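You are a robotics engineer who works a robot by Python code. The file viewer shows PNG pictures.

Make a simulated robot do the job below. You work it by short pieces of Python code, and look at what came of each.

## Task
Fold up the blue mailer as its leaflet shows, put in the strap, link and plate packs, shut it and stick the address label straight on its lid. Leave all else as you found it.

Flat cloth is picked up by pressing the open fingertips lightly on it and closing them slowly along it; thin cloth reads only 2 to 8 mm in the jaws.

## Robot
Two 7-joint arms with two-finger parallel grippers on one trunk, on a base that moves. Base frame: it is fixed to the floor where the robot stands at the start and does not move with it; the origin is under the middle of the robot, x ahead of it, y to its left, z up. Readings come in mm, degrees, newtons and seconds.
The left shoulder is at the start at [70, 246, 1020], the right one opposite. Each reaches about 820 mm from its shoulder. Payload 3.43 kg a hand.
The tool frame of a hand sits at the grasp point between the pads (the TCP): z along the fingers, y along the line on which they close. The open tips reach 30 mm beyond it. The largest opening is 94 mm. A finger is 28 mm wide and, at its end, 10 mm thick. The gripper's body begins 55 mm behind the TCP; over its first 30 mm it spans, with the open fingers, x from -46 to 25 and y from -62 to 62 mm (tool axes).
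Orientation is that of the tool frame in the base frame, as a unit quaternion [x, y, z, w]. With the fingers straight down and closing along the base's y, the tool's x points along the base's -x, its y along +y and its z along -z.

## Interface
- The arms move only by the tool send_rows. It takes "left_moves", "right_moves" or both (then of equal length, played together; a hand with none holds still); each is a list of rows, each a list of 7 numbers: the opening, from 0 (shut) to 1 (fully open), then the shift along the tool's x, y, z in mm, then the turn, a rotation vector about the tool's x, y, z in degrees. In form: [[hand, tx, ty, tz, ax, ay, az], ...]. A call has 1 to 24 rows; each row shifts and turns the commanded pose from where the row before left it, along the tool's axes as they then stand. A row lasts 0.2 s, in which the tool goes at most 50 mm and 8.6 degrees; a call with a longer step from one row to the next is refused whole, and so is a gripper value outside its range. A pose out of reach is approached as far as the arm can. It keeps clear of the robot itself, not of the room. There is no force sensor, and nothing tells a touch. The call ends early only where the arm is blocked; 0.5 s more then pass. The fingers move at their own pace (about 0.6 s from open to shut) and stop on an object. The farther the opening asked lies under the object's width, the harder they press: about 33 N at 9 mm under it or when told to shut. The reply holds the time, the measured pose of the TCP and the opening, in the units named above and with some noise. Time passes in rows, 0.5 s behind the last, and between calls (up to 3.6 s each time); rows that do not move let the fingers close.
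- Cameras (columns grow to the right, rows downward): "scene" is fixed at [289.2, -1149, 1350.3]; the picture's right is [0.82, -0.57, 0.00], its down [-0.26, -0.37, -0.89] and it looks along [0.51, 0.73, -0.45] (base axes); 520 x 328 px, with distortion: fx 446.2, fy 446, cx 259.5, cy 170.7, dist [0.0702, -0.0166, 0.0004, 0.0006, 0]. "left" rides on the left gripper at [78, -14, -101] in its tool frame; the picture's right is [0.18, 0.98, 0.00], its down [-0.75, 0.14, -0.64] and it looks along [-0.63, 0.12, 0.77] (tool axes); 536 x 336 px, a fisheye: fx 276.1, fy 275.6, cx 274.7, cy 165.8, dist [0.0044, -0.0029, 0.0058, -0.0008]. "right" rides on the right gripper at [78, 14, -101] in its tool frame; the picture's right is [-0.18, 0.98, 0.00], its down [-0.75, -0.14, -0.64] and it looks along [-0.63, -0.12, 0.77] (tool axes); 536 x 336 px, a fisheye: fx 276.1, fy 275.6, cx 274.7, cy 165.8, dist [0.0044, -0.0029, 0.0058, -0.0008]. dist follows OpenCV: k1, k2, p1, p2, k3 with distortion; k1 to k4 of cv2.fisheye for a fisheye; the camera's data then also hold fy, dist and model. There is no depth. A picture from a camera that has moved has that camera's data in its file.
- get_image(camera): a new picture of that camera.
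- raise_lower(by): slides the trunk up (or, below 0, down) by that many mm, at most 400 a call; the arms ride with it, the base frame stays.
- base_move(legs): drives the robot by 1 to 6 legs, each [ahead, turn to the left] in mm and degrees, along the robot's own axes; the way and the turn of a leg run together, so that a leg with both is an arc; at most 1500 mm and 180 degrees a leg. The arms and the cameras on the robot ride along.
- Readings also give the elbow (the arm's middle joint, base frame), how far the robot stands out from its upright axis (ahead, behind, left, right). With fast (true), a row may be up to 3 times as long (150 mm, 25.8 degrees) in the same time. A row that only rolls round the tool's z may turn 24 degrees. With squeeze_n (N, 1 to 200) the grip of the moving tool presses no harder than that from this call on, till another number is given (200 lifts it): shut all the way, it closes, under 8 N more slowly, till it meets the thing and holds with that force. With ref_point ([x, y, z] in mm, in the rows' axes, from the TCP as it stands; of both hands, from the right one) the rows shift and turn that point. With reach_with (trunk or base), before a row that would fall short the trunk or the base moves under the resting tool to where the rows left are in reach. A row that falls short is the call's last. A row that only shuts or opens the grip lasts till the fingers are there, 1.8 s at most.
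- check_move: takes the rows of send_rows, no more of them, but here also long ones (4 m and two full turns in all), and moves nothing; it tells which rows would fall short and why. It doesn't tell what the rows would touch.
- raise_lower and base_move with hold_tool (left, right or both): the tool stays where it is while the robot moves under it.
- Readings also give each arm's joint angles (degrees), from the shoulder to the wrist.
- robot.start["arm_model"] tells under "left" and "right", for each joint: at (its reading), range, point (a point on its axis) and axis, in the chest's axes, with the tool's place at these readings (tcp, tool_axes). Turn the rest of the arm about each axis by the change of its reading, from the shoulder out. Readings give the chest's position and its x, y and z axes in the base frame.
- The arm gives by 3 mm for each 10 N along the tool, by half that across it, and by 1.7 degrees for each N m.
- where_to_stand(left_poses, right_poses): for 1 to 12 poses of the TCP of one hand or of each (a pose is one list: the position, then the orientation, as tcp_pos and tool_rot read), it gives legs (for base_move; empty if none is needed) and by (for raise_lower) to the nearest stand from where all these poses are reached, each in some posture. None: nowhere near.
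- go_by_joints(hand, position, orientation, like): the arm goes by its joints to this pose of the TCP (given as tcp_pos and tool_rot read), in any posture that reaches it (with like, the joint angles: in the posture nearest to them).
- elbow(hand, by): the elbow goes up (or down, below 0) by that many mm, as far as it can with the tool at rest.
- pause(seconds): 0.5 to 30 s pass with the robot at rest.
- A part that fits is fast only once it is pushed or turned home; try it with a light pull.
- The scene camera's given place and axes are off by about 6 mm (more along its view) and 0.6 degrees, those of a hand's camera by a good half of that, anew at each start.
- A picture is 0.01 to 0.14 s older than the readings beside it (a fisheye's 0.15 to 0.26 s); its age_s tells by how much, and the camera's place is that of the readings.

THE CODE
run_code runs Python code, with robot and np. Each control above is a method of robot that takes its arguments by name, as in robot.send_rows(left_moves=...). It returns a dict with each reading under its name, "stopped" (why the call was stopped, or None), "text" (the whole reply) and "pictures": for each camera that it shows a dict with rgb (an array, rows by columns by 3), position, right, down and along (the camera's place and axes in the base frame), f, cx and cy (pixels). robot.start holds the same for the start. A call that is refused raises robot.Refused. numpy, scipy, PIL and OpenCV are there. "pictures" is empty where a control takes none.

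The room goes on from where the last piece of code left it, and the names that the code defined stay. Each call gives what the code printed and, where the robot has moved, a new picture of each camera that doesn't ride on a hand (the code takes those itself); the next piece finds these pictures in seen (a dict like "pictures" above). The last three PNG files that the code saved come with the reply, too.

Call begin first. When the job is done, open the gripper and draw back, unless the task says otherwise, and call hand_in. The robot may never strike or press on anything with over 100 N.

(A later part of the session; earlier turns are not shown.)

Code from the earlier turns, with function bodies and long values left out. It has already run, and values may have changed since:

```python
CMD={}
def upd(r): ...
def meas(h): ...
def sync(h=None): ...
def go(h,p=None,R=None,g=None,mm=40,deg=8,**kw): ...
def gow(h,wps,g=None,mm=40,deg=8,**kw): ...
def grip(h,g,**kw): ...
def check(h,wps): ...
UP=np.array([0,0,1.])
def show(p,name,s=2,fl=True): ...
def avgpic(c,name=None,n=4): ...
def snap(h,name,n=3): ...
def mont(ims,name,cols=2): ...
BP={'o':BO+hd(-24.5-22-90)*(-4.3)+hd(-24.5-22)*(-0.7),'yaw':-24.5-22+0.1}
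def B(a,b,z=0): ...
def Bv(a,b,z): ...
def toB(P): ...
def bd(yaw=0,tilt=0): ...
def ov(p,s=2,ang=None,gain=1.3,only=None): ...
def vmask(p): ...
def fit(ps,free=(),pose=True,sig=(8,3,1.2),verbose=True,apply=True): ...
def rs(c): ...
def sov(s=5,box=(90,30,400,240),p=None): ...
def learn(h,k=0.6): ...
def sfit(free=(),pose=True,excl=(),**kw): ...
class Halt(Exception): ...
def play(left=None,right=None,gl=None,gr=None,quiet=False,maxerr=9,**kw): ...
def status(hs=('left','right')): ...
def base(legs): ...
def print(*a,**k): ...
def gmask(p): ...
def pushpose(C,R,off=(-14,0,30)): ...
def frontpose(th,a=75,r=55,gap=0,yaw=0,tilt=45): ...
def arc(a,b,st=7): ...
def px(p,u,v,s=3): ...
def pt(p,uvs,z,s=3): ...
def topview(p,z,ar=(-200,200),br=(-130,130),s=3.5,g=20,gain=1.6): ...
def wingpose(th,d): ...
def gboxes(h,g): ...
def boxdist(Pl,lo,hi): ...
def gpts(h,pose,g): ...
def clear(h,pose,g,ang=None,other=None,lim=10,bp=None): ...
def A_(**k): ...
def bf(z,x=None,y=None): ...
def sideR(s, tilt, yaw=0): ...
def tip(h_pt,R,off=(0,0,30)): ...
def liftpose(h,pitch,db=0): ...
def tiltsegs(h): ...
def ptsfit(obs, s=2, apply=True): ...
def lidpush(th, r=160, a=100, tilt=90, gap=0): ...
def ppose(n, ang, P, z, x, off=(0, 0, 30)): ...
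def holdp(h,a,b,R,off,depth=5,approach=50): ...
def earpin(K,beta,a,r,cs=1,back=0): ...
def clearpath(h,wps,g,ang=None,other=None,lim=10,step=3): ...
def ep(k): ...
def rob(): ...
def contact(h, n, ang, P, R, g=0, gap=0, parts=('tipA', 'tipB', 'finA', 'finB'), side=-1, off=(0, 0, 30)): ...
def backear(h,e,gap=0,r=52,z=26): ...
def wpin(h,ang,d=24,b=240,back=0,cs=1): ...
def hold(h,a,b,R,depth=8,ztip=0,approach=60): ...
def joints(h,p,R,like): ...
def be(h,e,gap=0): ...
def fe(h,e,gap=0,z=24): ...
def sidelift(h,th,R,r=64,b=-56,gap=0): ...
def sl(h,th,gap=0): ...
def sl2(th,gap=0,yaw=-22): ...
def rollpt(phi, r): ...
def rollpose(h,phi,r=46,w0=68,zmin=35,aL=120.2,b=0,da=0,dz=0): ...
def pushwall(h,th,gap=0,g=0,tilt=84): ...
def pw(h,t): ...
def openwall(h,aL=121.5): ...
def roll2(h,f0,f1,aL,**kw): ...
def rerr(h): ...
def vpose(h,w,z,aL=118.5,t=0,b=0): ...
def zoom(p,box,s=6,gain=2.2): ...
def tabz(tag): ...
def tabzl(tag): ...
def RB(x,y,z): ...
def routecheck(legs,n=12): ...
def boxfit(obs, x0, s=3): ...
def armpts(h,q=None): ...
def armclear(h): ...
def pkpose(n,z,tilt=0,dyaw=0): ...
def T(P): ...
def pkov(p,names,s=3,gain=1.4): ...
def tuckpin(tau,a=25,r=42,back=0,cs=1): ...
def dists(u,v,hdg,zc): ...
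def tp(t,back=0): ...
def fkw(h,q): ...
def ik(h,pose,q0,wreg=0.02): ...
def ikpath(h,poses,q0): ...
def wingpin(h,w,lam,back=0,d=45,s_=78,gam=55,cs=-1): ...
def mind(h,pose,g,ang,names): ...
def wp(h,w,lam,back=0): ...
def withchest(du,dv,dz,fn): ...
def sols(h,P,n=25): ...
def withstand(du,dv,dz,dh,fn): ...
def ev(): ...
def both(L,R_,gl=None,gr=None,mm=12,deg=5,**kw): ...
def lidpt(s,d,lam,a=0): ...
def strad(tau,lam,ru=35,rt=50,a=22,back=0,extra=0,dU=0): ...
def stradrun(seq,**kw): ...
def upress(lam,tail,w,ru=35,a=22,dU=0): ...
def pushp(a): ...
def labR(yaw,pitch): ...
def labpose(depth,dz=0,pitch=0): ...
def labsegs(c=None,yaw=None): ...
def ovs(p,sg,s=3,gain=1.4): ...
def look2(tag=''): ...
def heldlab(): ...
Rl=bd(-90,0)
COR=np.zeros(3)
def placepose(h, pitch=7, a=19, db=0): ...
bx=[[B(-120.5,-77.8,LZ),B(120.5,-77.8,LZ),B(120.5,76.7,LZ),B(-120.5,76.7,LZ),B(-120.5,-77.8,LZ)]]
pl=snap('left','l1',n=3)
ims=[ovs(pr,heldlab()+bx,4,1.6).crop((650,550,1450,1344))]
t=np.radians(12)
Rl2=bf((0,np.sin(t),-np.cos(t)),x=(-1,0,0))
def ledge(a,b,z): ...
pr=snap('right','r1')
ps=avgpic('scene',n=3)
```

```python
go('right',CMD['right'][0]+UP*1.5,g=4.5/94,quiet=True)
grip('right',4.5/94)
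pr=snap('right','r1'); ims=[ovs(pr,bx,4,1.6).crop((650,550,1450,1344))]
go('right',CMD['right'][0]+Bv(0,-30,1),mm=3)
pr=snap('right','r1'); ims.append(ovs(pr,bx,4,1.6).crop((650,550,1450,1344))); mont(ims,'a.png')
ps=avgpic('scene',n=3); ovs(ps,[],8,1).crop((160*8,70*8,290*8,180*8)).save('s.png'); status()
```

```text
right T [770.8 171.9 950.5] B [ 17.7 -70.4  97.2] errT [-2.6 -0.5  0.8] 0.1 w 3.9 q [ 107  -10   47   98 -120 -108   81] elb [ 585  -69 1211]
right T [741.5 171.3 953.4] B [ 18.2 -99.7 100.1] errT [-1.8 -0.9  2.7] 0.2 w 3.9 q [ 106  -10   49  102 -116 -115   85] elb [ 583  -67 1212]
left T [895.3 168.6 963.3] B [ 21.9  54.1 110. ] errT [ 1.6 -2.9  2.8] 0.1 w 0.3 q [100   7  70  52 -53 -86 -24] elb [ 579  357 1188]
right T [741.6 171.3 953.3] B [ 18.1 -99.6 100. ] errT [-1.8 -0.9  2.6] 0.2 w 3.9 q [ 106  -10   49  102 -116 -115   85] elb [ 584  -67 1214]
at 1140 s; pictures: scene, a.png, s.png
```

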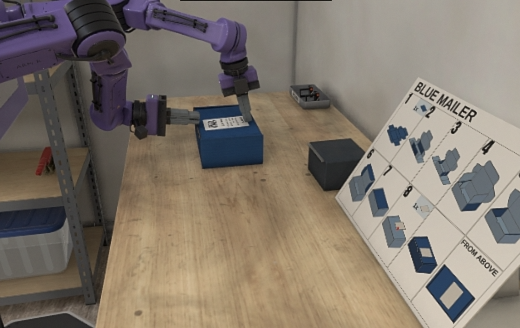

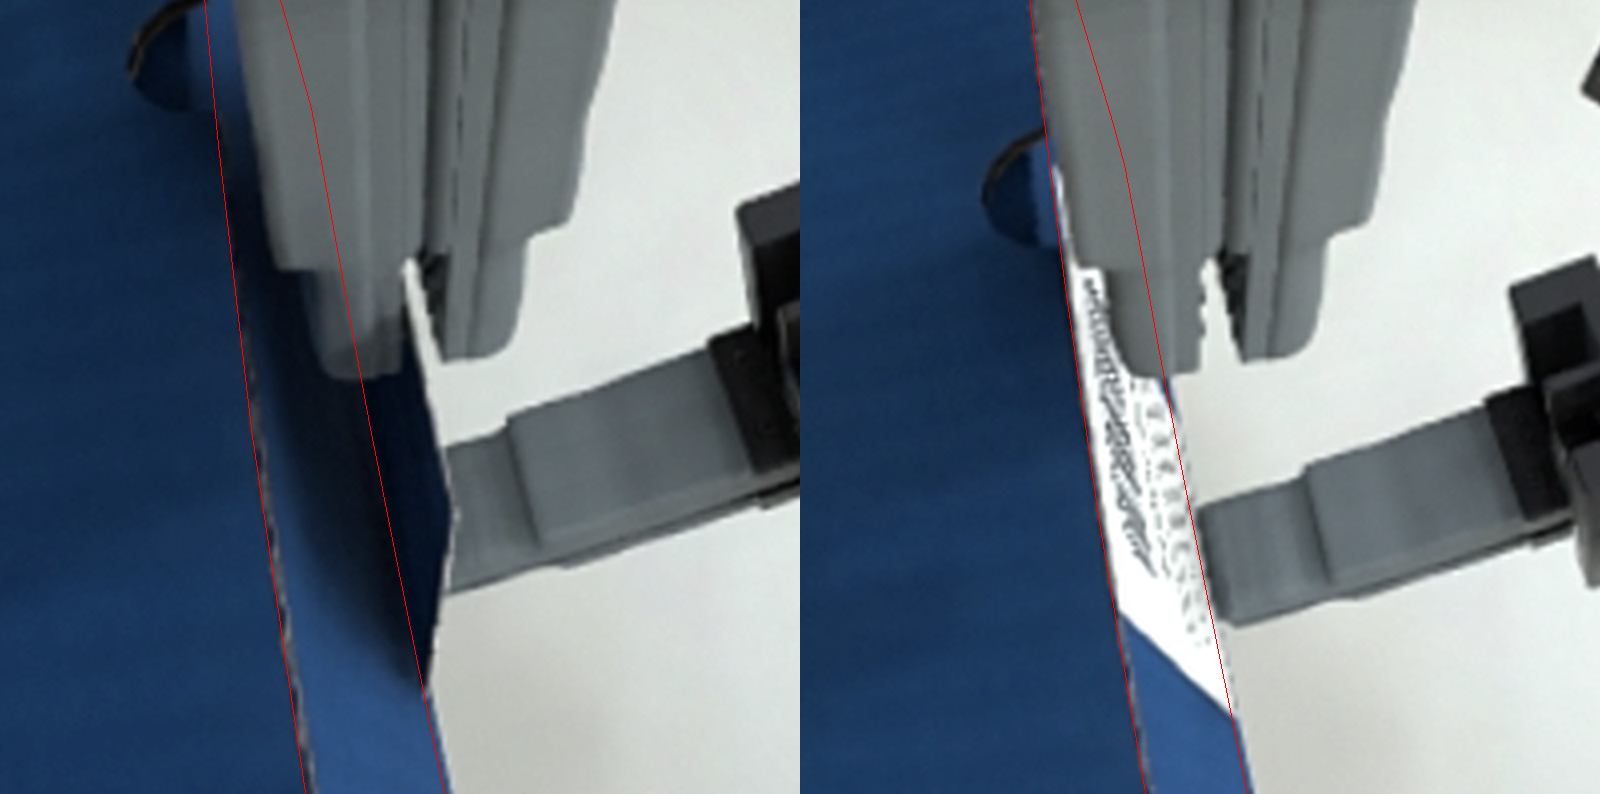

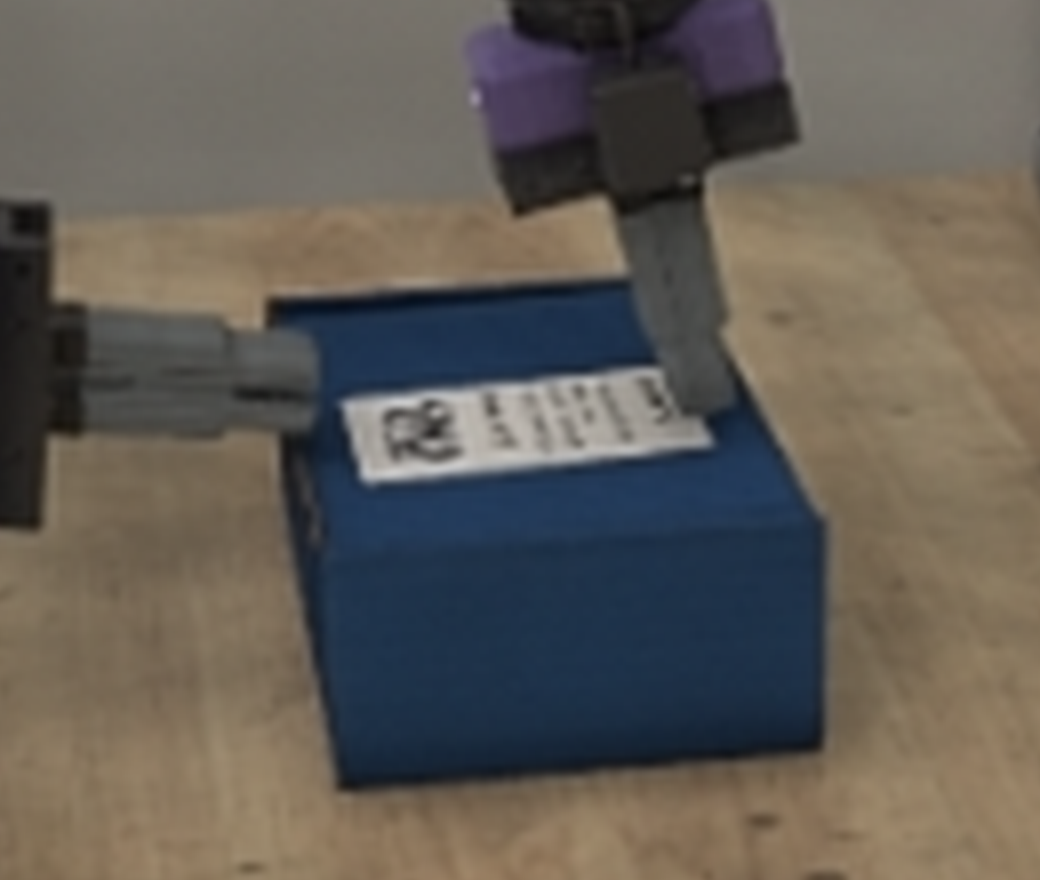

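```python
go('left',CMD['left'][0]+UP*8,mm=2,quiet=True); gow('left',[(CMD['left'][0]+UP*40,None),(B(-220,10,170),bd(-80,10))],mm=25)
wl=[(CMD['right'][0]+Bv(20,-10,70),labR(BP['yaw'],35)),(B(60,-70,215),bd(80,0)),(B(40,-40,215),bd(0,3))]
print(check('right',wl)['text'])
gow('right',wl,g=1,mm=30)
pr=snap('right','top2',n=4)
topview(pr,77.6,ar=(-150,150),br=(-105,105),s=5,g=10,gain=1.2).save('a.png')
```

```text
left T [ 848.9  411.4 1023.7] B [-221.2    9.3  170.4] errT [-0.7  1.2  0.4] 0.5 w 0.3 q [ 106   41   73   63  -36 -102  -31] elb [ 516  516 1204]
every row is in reach
right T [ 800.8  149.5 1068.5] B [ 40.3 -40.5 215.2] errT [-0.5 -0.3  0.2] 0.5 w 93.9 q [119  -3  61  57 -21 -98  82] elb [ 568 -104 1276]
at 1149 s; pictures: scene, a.png
```

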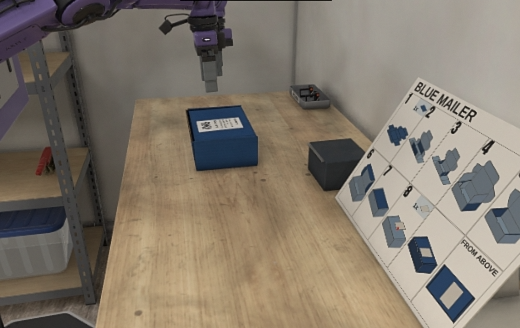

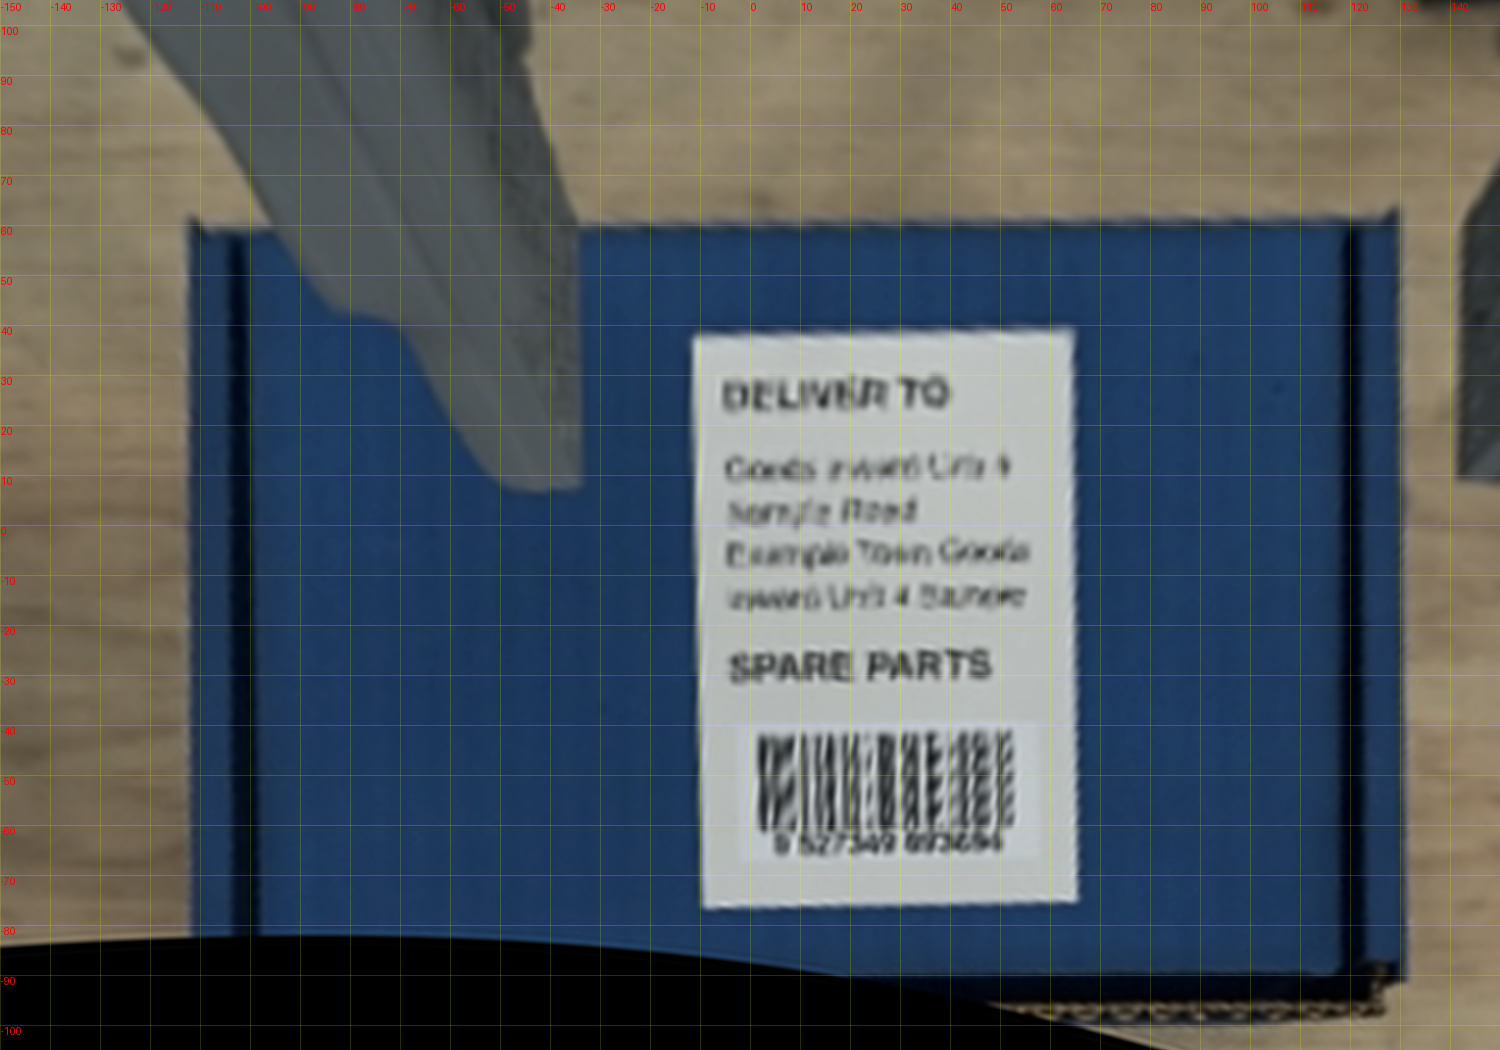

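```python
BP['o']=BP['o']+Bv(9.0,-16.3,0); BP['yaw']+=0.55
go('right',B(20,-110,190),bd(0,20))
pa=snap('right','i1',n=4)
wl=[(B(150,-120,170),bd(40,45)),(B(215,-75,110),bd(80,55))]
print(check('right',wl)['text']); clearpath('right',wl,1,lim=25)
gow('right',wl); pb=snap('right','i2',n=4)
ov(pa,3,gain=1.6,only=('lid','F','Sr','Sl')).save('a.png'); ov(pb,3,gain=1.6,only=('lid','F','Sr','Sl')).save('b.png')
ps=avgpic('scene',n=4); ovs(ps,[],9,1.3).crop((170*9,90*9,280*9,180*9)).save('s.png')
```

```text
right T [ 713.8  159.2 1041.8] B [  19.9 -111.4  188.5] errT [-1.4  0.  -1.5] 0.4 w 93.9 q [135   2  57  96 -45 -70  99] elb [ 529 -130 1345]
every row is in reach
right T [753.2 -36.7 962.1] B [216.5 -75.2 108.8] errT [-0.1 -1.5 -1.2] 0.5 w 93.9 q [ 98  63  68 105 -26 -46 -57] elb [ 477 -391 1162]
at 1154 s; pictures: scene, a.png, b.png, s.png
```

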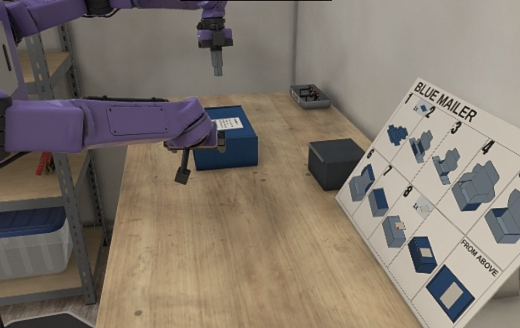

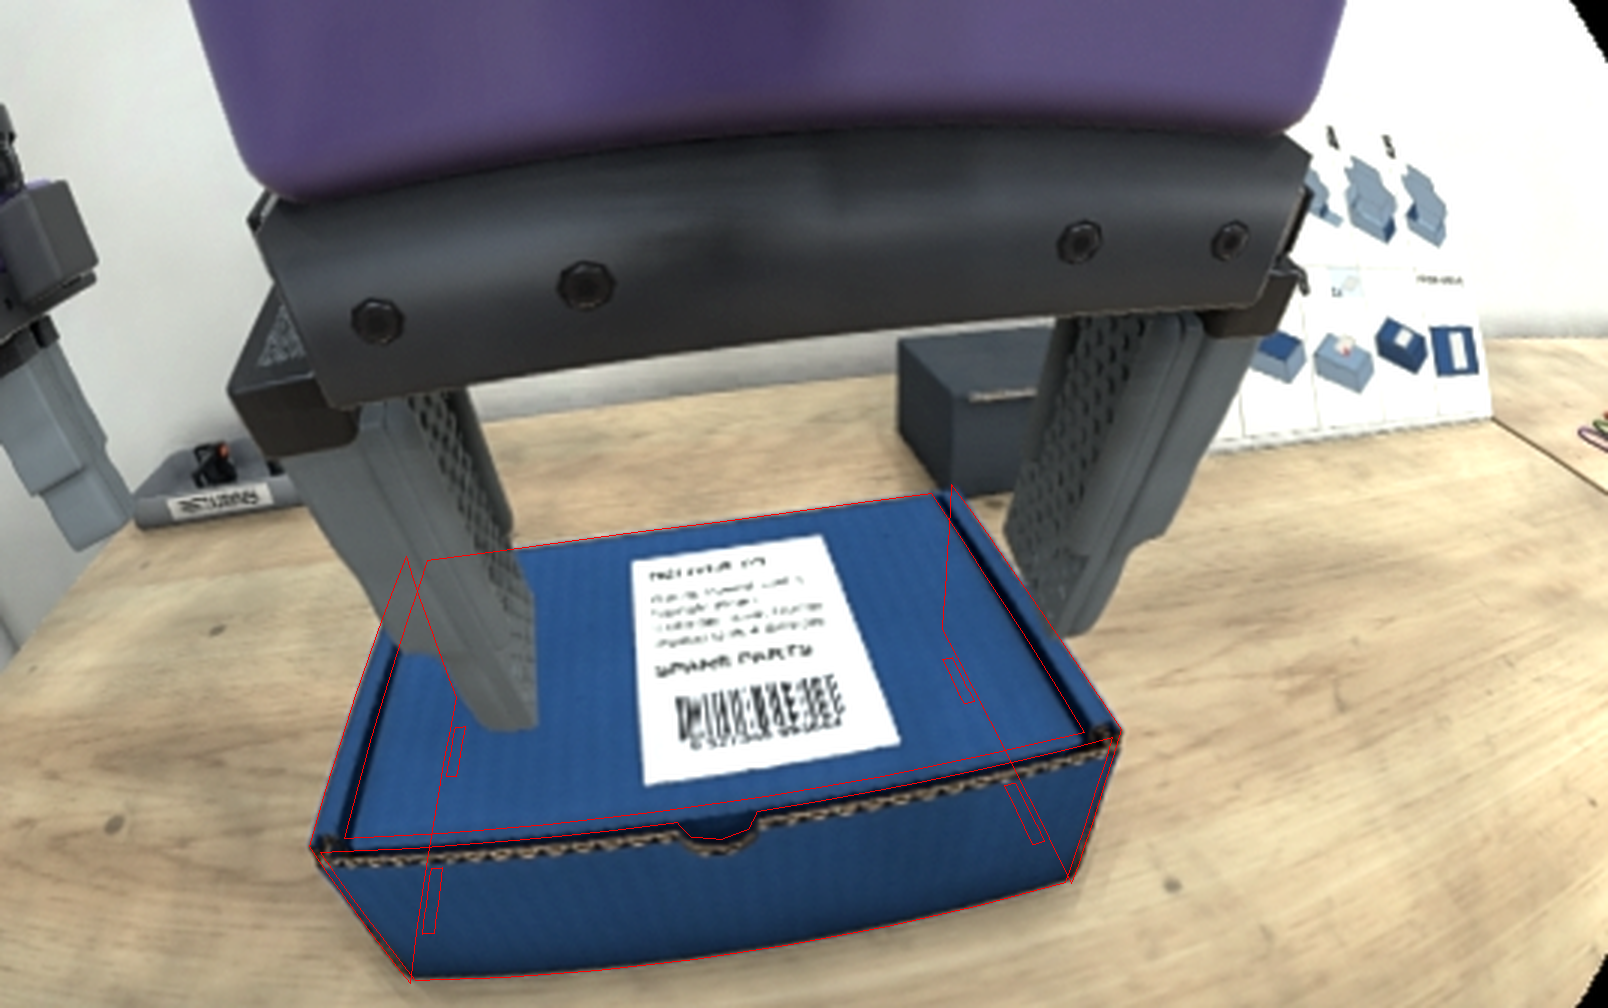

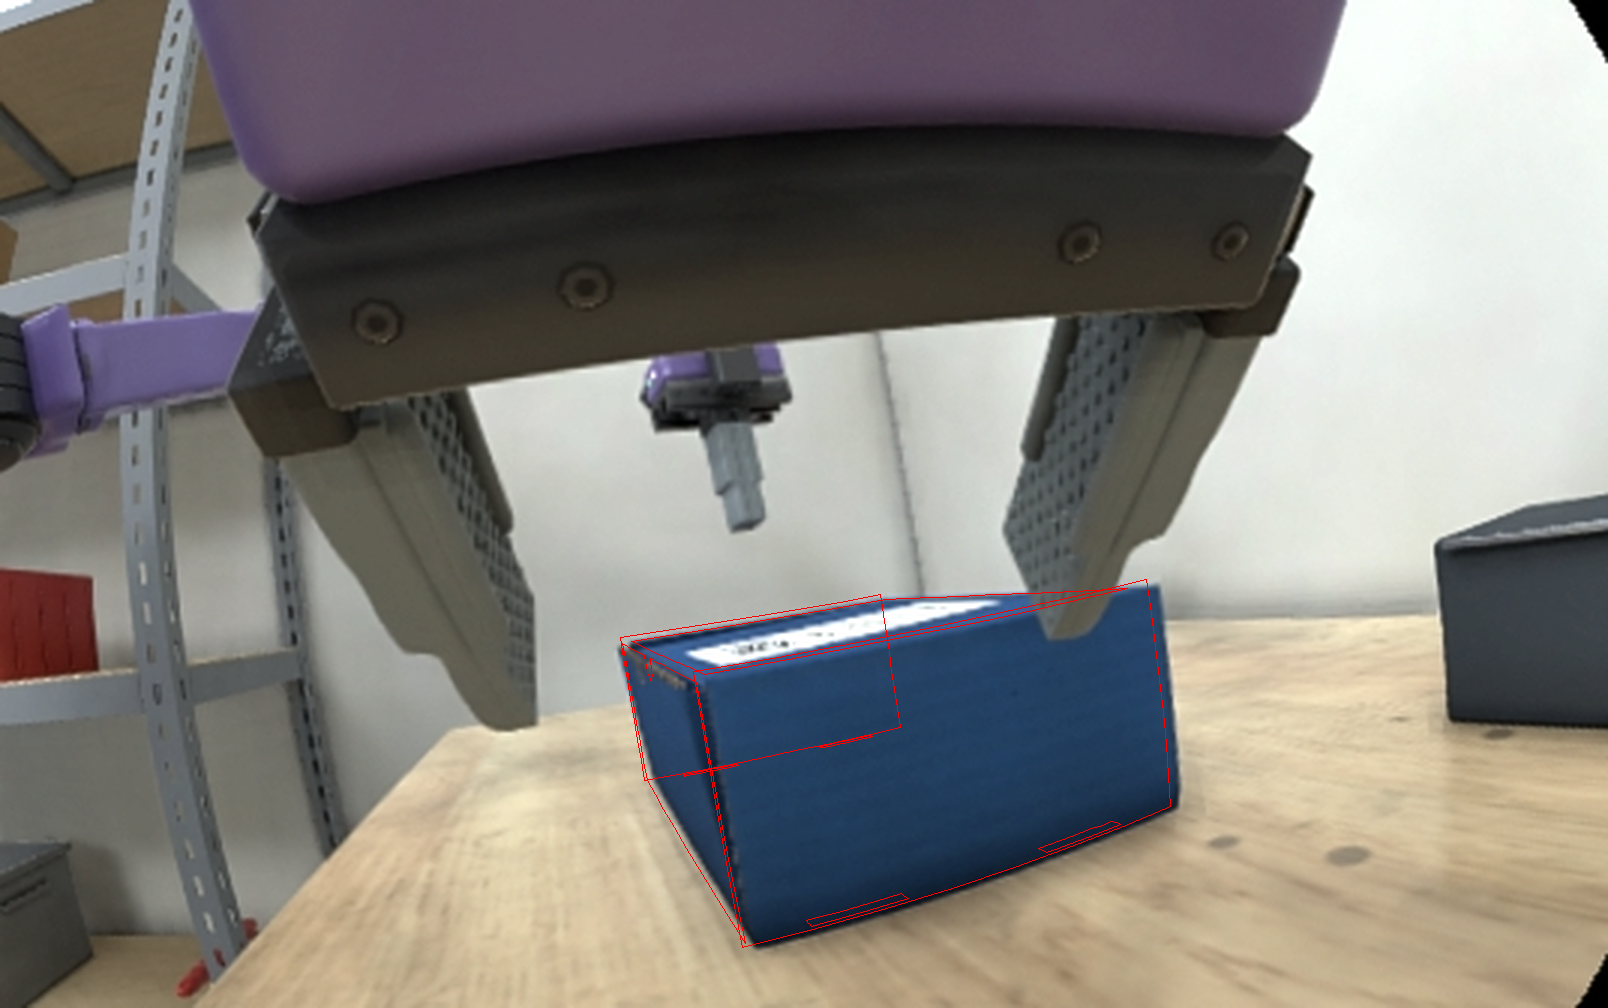

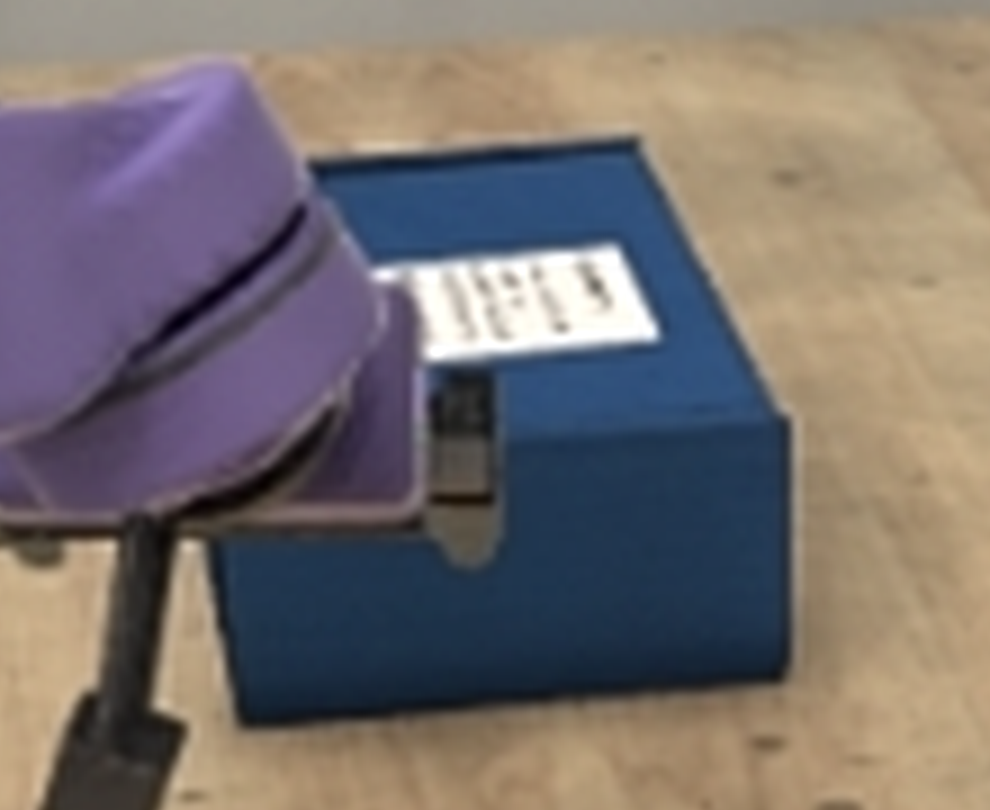

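```python
gow('right',[(B(150,-130,170),bd(40,45)),(B(0,-150,150),bd(0,35))],mm=30)
r=robot.base_move(legs=[[50,0]],hold_tool='both'); upd(r); sync(); print(r['stopped'],rob())
Rb=bd(-90,14); bs=tip((0,77.8+10+0.5,52),Rb)
wl=[(B(-100,105,160),Rb),(bs[0]+Bv(-10,15,60),Rb),(bs[0]+Bv(0,12,0),Rb)]
print(check('left',wl+[bs])['text'],clear('left',bs,0,lim=12))
gow('left',wl[:2],mm=30); learn('left',0.9); go('left',*wl[2],mm=15); learn('left',0.8); go('left',*bs,mm=4)
Rf=bd(0,35)
def fpush(b): return tip((0,b-11.0,58),Rf)
print(clear('right',fpush(-79),1,lim=12))
go('right',*fpush(-95),mm=15); learn('right',0.9)
for b in (-84,-80,-77,-74,-72):
    go('right',*fpush(b),mm=2); status(['left'])
pr=snap('right','r1'); ov(pr,2.5,gain=1.6,only=('lid','F','Sr','Sl')).save('a.png')
```

```text
right T [ 674.3  177.2 1002.3] B [   1.4 -150.6  149. ] errT [-0.6 -1.4 -1. ] 0.3 w 93.9 q [137  -4  58 108 -70 -66 128] elb [ 519  -97 1351]
None [284.3  95.2   0. ]
every row is in reach K-finB:-2 lid-finB:-3
left T [927.5 201.8 995.2] B [-19.1 103.  141.9] errT [-0.4  1.8  0.8] 0.2 w 0.3 q [100  14  75  49 -34 -95 -31] elb [ 624  394 1192]
left T [925.2 189.  932.4] B [ -6.3 100.5  79.1] errT [ 0.2 -0.9 -2. ] 0.3 w 0.3 q [ 95  13  72  50 -38 -87 -34] elb [ 631  388 1166]
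left T [914.3 190.1 935.9] B [-7.6 89.7 82.6] errT [1.3 0.4 1.5] 0.4 w 0.3 q [ 95  16  73  56 -40 -86 -31] elb [ 624  403 1168]
F-tipA:-1 lid-tipA:12 tuck-tipA:3
right T [699.9 178.5 935.3] B [   0.5 -125.    82. ] errT [-1.8 -0.5 -0.6] 0.2 w 93.9 q [134 -12  54 111 -79 -61 139] elb [ 577  -57 1329]
right T [713.  178.5 936. ] B [   0.6 -111.8   82.7] errT [ 0.4 -0.6  0.1] 0.3 w 93.9 q [132 -11  53 109 -80 -61 137] elb [ 578  -63 1326]
left T [914.4 190.1 936. ] B [-7.6 89.7 82.7] errT [1.4 0.4 1.6] 0.4 w 0.3 q [ 95  16  73  55 -40 -86 -31] elb [ 626  402 1168]
right T [719.1 179.1 936.5] B [   0.2 -105.7   83.2] errT [ 2.5 -0.1  0.6] 0.4 w 93.9 q [132 -11  52 109 -80 -60 136] elb [ 580  -67 1325]
left T [914.7 190.  936.2] B [-7.5 90.  82.9] errT [1.7 0.3 1.8] 0.3 w 0.3 q [ 95  16  73  55 -40 -86 -31] elb [ 626  402 1168]
right T [719.4 179.9 935.7] B [  -0.6 -105.4   82.4] errT [-0.2  0.6 -0.2] 0.4 w 93.9 q [132 -11  52 108 -80 -60 136] elb [ 584  -65 1322]
left T [914.1 190.5 935.2] B [-8.  89.4 81.9] errT [1.1 0.8 0.8] 0.3 w 0.3 q [ 95  16  73  55 -40 -86 -31] elb [ 628  406 1168]
right T [722.2 180.8 936.1] B [  -1.5 -102.6   82.8] errT [-0.4  1.4  0.2] 0.3 w 93.9 q [132 -11  52 108 -80 -60 136] elb [ 584  -65 1322]
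left T [914.5 189.6 936.9] B [-7.1 89.8 83.6] errT [ 1.5 -0.1  2.5] 0.4 w 0.3 q [ 95  16  73  56 -40 -86 -31] elb [ 627  404 1170]
right T [722.6 179.7 937.1] B [  -0.4 -102.3   83.8] errT [-2.1  0.4  1.2] 0.5 w 93.9 q [132 -11  52 108 -80 -60 136] elb [ 584  -65 1322]
left T [914.5 190.4 936.5] B [-7.9 89.9 83.2] errT [1.5 0.7 2.1] 0.5 w 0.3 q [ 95  16  73  55 -40 -86 -31] elb [ 627  404 1170]
at 1171 s; pictures: scene, a.png
```

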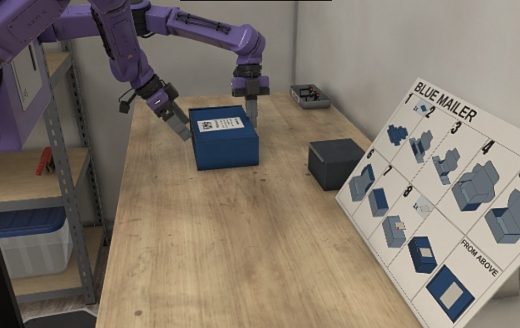

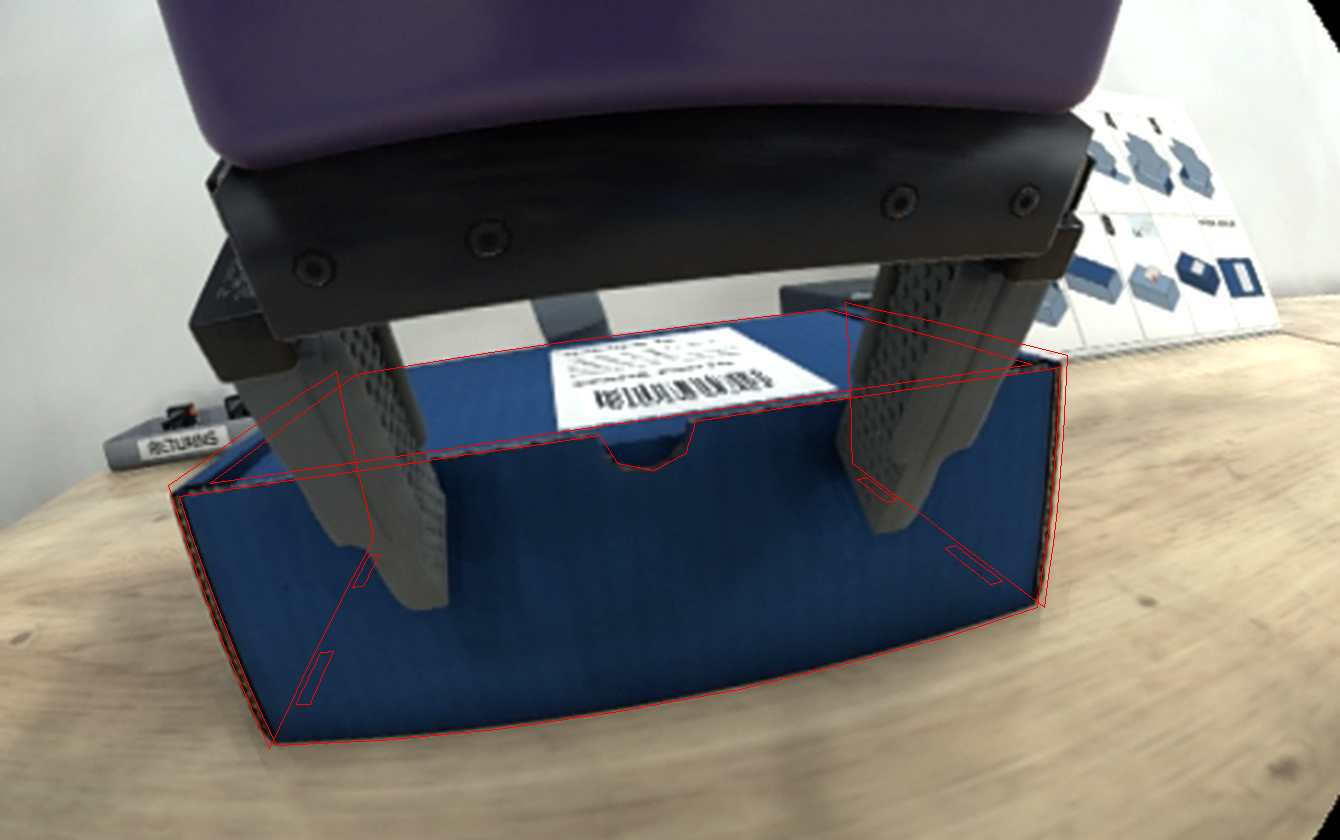

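```python
status()
```

```text
left T [914.5 190.4 936.5] B [-7.9 89.9 83.2] errT [1.5 0.7 2.1] 0.5 w 0.3 q [ 95  16  73  55 -40 -86 -31] elb [ 627  404 1170]
right T [722.6 179.6 937.1] B [  -0.3 -102.2   83.8] errT [-2.   0.3  1.2] 0.5 w 93.9 q [132 -11  52 108 -80 -60 136] elb [ 584  -65 1322]
at 1171 s; pictures: none, as the robot has not moved
```

```python
go('right',*fpush(-100),mm=6)
status()
gow('right',[(B(0,-125,140),bd(0,25)),(B(20,-35,215),bd(0))],mm=25,deg=6)
status()
pr=snap('right','r.png')
show(topview(pr,77.6,ar=(-150,150),br=(-105,105),s=5,g=10),'tv.png') if False else None
```

```text
right T [698.2 179.7 934.3] B [  -0.8 -126.6   81. ] errT [ 1.6  0.8 -1.6] 0.3 w 93.9 q [133 -12  54 111 -80 -61 141] elb [ 575  -57 1332]
left T [914.  190.8 937. ] B [-8.3 89.3 83.7] errT [1.  1.1 2.6] 0.3 w 0.3 q [ 95  16  73  56 -40 -86 -31] elb [ 627  404 1170]
right T [698.2 179.7 934.3] B [  -0.8 -126.6   81. ] errT [ 1.6  0.8 -1.6] 0.3 w 93.9 q [133 -12  54 111 -80 -61 141] elb [ 575  -57 1332]
right T [ 788.9  160.1 1066.6] B [ 20.3 -36.3 213.3] errT [-1.3 -0.3 -1.7] 0.2 w 93.9 q [121   2  66  73 -24 -97  91] elb [ 617 -124 1291]
left T [913.9 190.8 937. ] B [-8.4 89.2 83.7] errT [0.9 1.1 2.6] 0.3 w 0.3 q [ 95  16  73  56 -40 -86 -31] elb [ 627  404 1170]
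right T [ 788.9  160.1 1066.6] B [ 20.3 -36.3 213.3] errT [-1.3 -0.3 -1.7] 0.2 w 93.9 q [121   2  66  73 -24 -97  91] elb [ 617 -124 1291]
at 1175 s; pictures: scene
```

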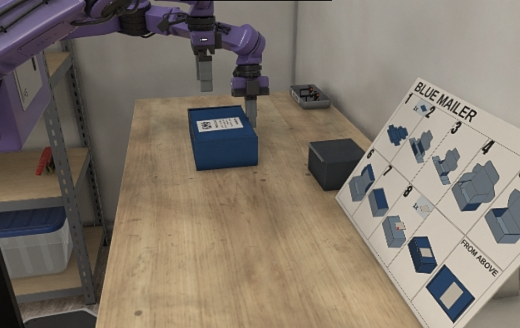

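```python
im=topview(pr,77.0,ar=(-150,150),br=(-105,105),s=5,g=10)
im.save('tv.png'); show(pr,'r2.png',2)
```

```text
at 1175 s; pictures: tv.png, r2.png
```

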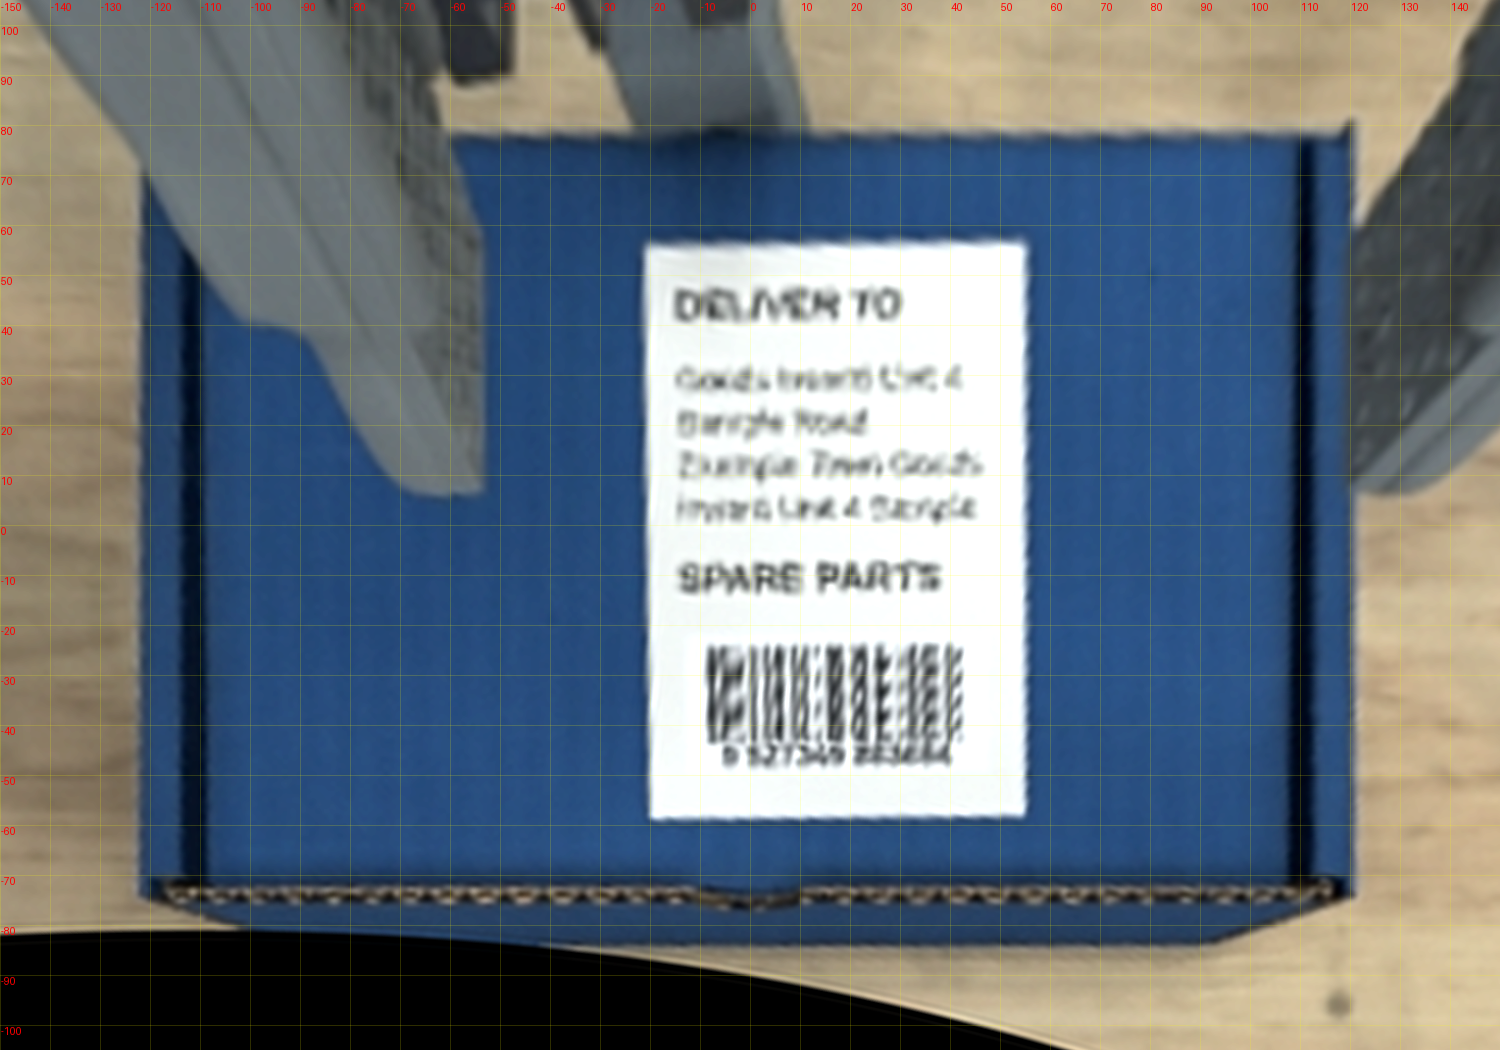

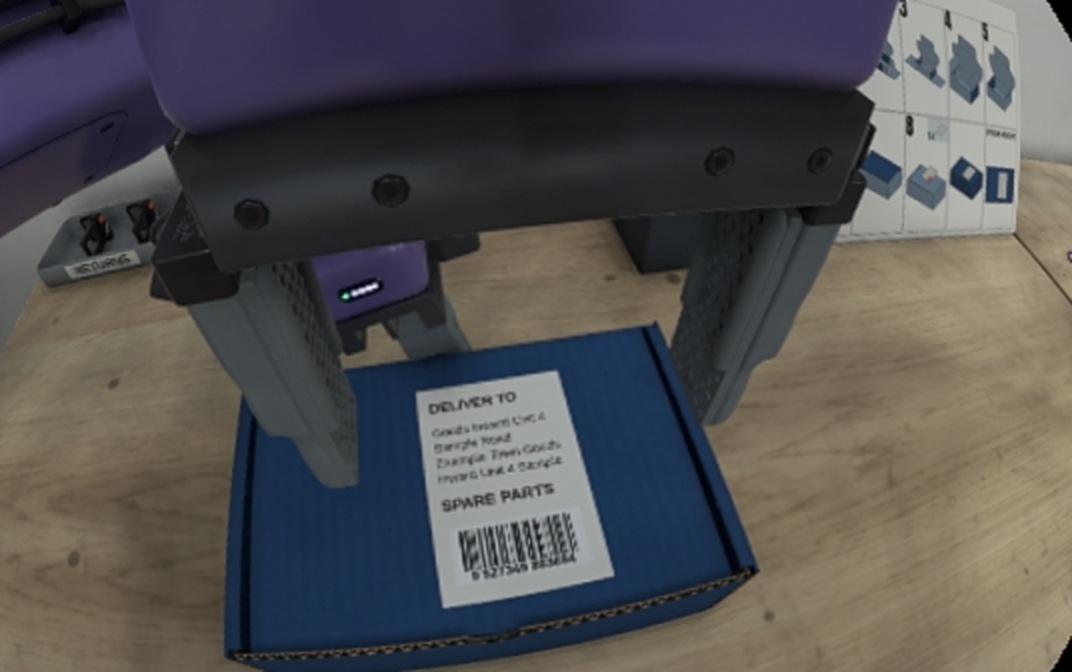

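```python
pl,Rl=CMD['left']
print(toB(pl))
wps=[(B(-8,103,83),Rl),(B(-30,110,130),Rl),(B(-140,100,200),Rl),(B(-260,40,240),Rl)]
print(check('left',wps)['text'][:600])
```

```text
[-7.3 88.3 81.1]
every row is in reach
at 1175 s; pictures: scene
```

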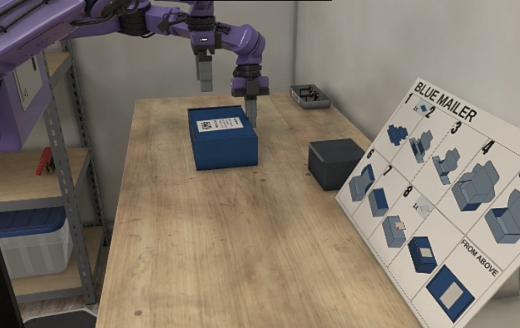

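```python
gow('left',wps[:1],mm=6)
gow('left',wps[1:],mm=30)
grip('right',0.0)
status()
```

```text
left T [928.2 189.3 937.6] B [ -6.6 103.5  84.3] errT [ 0.5 -1.4  1.3] 0.3 w 0.3 q [ 94  12  74  48 -38 -88 -34] elb [ 631  386 1164]
left T [ 859.3  443.  1091.8] B [-261.4   38.8  238.5] errT [-1.3  1.4 -1.5] 0.4 w 0.3 q [ 113   49   75   68  -26 -115  -34] elb [ 532  552 1226]
right T [ 789.2  160.3 1066.1] B [ 20.1 -35.9 212.8] errT [-0.9 -0.1 -2.2] 0.2 w 0.0 q [121   3  66  73 -24 -97  92] elb [ 616 -127 1288]
left T [ 860.   441.8 1092.9] B [-260.1   39.4  239.6] errT [-0.6  0.1 -0.4] 0.4 w 0.3 q [ 113   49   75   68  -26 -115  -34] elb [ 532  550 1226]
right T [ 789.2  160.3 1066.1] B [ 20.1 -35.9 212.8] errT [-0.9 -0.1 -2.2] 0.2 w 0.0 q [121   3  66  73 -24 -97  92] elb [ 616 -127 1288]
at 1180 s; pictures: scene
```

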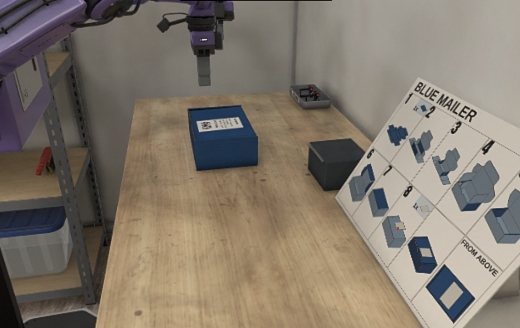

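```python
def lidz(b): return 77.4-(76-b)*0.025
def pressat(a,b,depth=5.0,verbose=True,hover=9):
    z=lidz(b)+30
    go('right',B(a,b,z+hover),bd(0),mm=20)
    learn('right',0.5)
    go('right',B(a,b,z+hover),bd(0),mm=5)
    out=[]
    go('right',B(a,b,z-depth),bd(0),mm=3.5,maxerr=13)
    upd(robot.pause(seconds=0.5))
    m=toB(meas('right')[0]); print('press',a,b,'meas',m,'tip z',round(m[2]-30,1),'lid',round(lidz(b),1),'give',round(m[2]-(z-depth),1))
    go('right',B(a,b,z+hover),bd(0),mm=7,maxerr=13)
go('right',B(18,40,140),bd(0),mm=25)
status(('right',))
pressat(18,40,4.5)
pr=snap('right','r.png'); show(pr,'r2.png',2)
```

```text
right T [867.5 163.8 993.9] B [ 17.9  42.4 140.6] errT [2.4 0.2 0.6] 0.2 w 0.0 q [107  -8  62  48 -27 -97  79] elb [ 632  -76 1222]
right T [867.5 163.8 993.9] B [ 17.9  42.4 140.6] errT [2.4 0.2 0.6] 0.2 w 0.0 q [107  -8  62  48 -27 -97  79] elb [ 632  -76 1222]
right T [865.6 164.9 971.3] B [ 16.7  40.5 118. ] errT [0.5 1.3 2.5] 0.1 w 0.0 q [104  -7  63  49 -31 -95  79] elb [ 640  -79 1210]
right T [866.3 164.5 970.7] B [ 17.2  41.2 117.4] errT [1.1 0.8 1.9] 0.1 w 0.0 q [104  -7  63  49 -31 -94  79] elb [ 638  -80 1209]
right T [866.6 162.7 961.5] B [ 19.   41.5 108.2] errT [ 1.5 -1.   6.2] 0.7 w 0.0 q [104  -7  62  49 -32 -92  78] elb [ 639  -77 1205]
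press 18 40 meas [ 19.   41.5 108.1] tip z 78.1 lid 76.5 give 6.1
right T [864.7 162.4 967.8] B [ 19.3  39.5 114.5] errT [-0.4 -1.3 -1. ] 0.2 w 0.0 q [105  -7  62  50 -31 -94  78] elb [ 641  -79 1210]
at 1186 s; pictures: scene, r2.png
```

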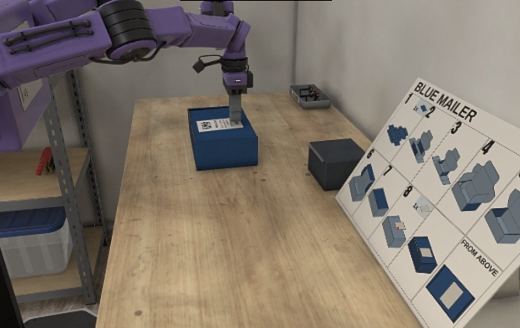

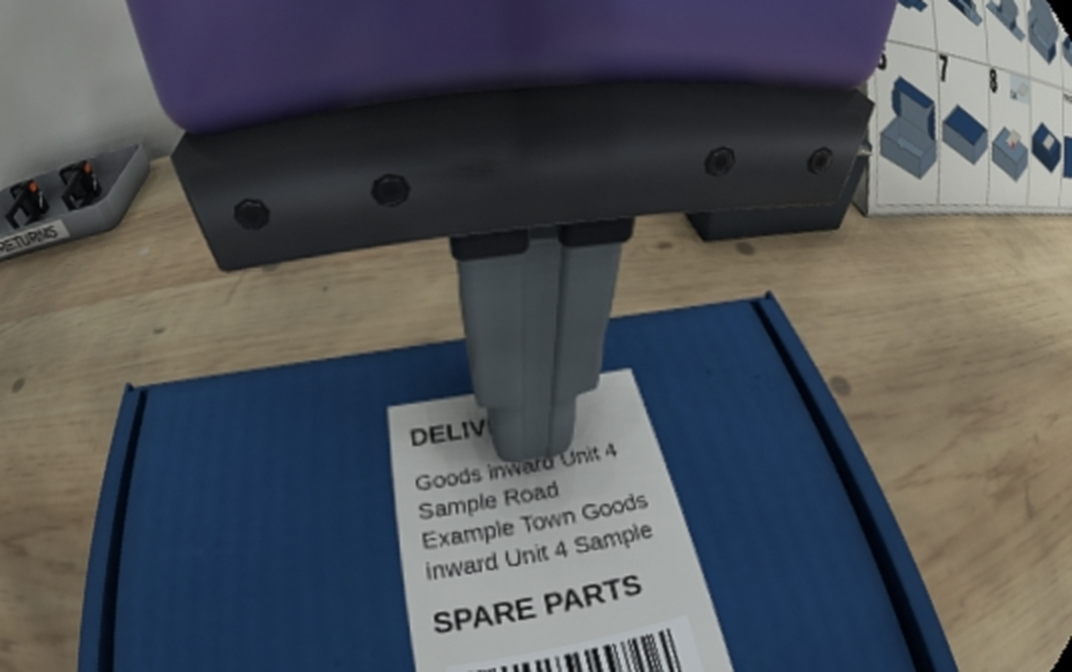

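```python
import io, contextlib
def quiet(f,*a,**k):
    buf=io.StringIO()
    try:
        with contextlib.redirect_stdout(buf): f(*a,**k)
    finally:
        for l in buf.getvalue().splitlines():
            if l.startswith('press') or 'stop' in l.lower(): print(l)
for a,b in [(18,12),(42,12),(42,40),(-7,40),(-7,12),(18,-16)]:
    quiet(pressat,a,b,4.5)
pr=snap('right','r.png'); show(pr,'r2.png',2)
```

```text
press 18 12 meas [ 17.8  13.1 106.7] tip z 76.7 lid 75.8 give 5.4
press 42 12 meas [ 41.   11.1 107.2] tip z 77.2 lid 75.8 give 5.9
press 42 40 meas [ 41.2  39.8 107.3] tip z 77.3 lid 76.5 give 5.3
press -7 40 meas [ -8.1  40.7 106.6] tip z 76.6 lid 76.5 give 4.6
press -7 12 meas [ -6.7  12.6 107.7] tip z 77.7 lid 75.8 give 6.4
press 18 -16 meas [ 19.  -15.8 104.9] tip z 74.9 lid 75.1 give 4.3
at 1210 s; pictures: scene, r2.png
```

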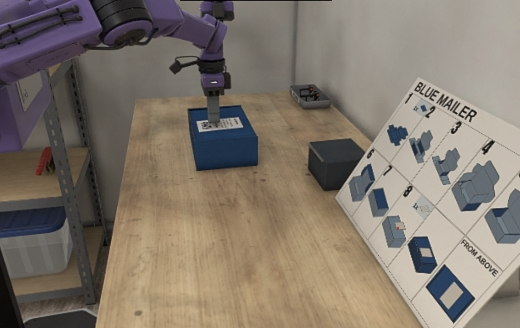

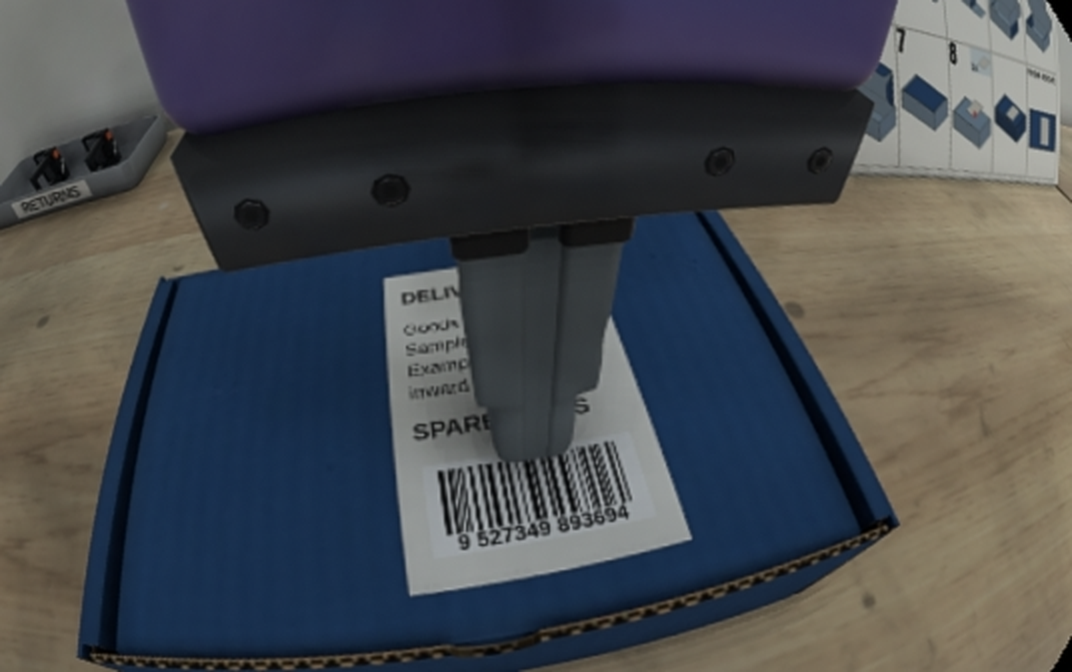

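```python
for a,b in [(42,-16),(-7,-16),(-7,-44),(18,-44),(42,-44)]:
    quiet(pressat,a,b,4.5)
go('right',B(20,-35,215),bd(0),mm=25)
grip('right',1.0)
pr=snap('right','r.png'); show(pr,'r2.png',2)
topview(pr,76.5,ar=(-150,150),br=(-105,105),s=5,g=10).save('tv.png')
```

```text
press 42 -16 meas [ 42.1 -14.3 106. ] tip z 76.0 lid 75.1 give 5.4
press -7 -16 meas [ -6.5 -14.9 105.9] tip z 75.9 lid 75.1 give 5.3
press -7 -44 meas [ -6.3 -42.7 105.9] tip z 75.9 lid 74.4 give 6.0
press 18 -44 meas [ 15.4 -43.2 105. ] tip z 75.0 lid 74.4 give 5.1
press 42 -44 meas [ 42.7 -44.3 105.2] tip z 75.2 lid 74.4 give 5.3
right T [ 791.2  159.  1067.4] B [ 21.5 -34.  214.1] errT [ 1.1 -1.4 -0.9] 0.3 w 0.0 q [122   2  65  72 -22 -97  91] elb [ 613 -124 1291]
right T [ 792.2  159.  1068.2] B [ 21.5 -33.  214.9] errT [ 2.  -1.5 -0.1] 0.3 w 93.9 q [122   2  65  72 -22 -97  91] elb [ 614 -122 1293]
at 1233 s; pictures: scene, r2.png, tv.png
```

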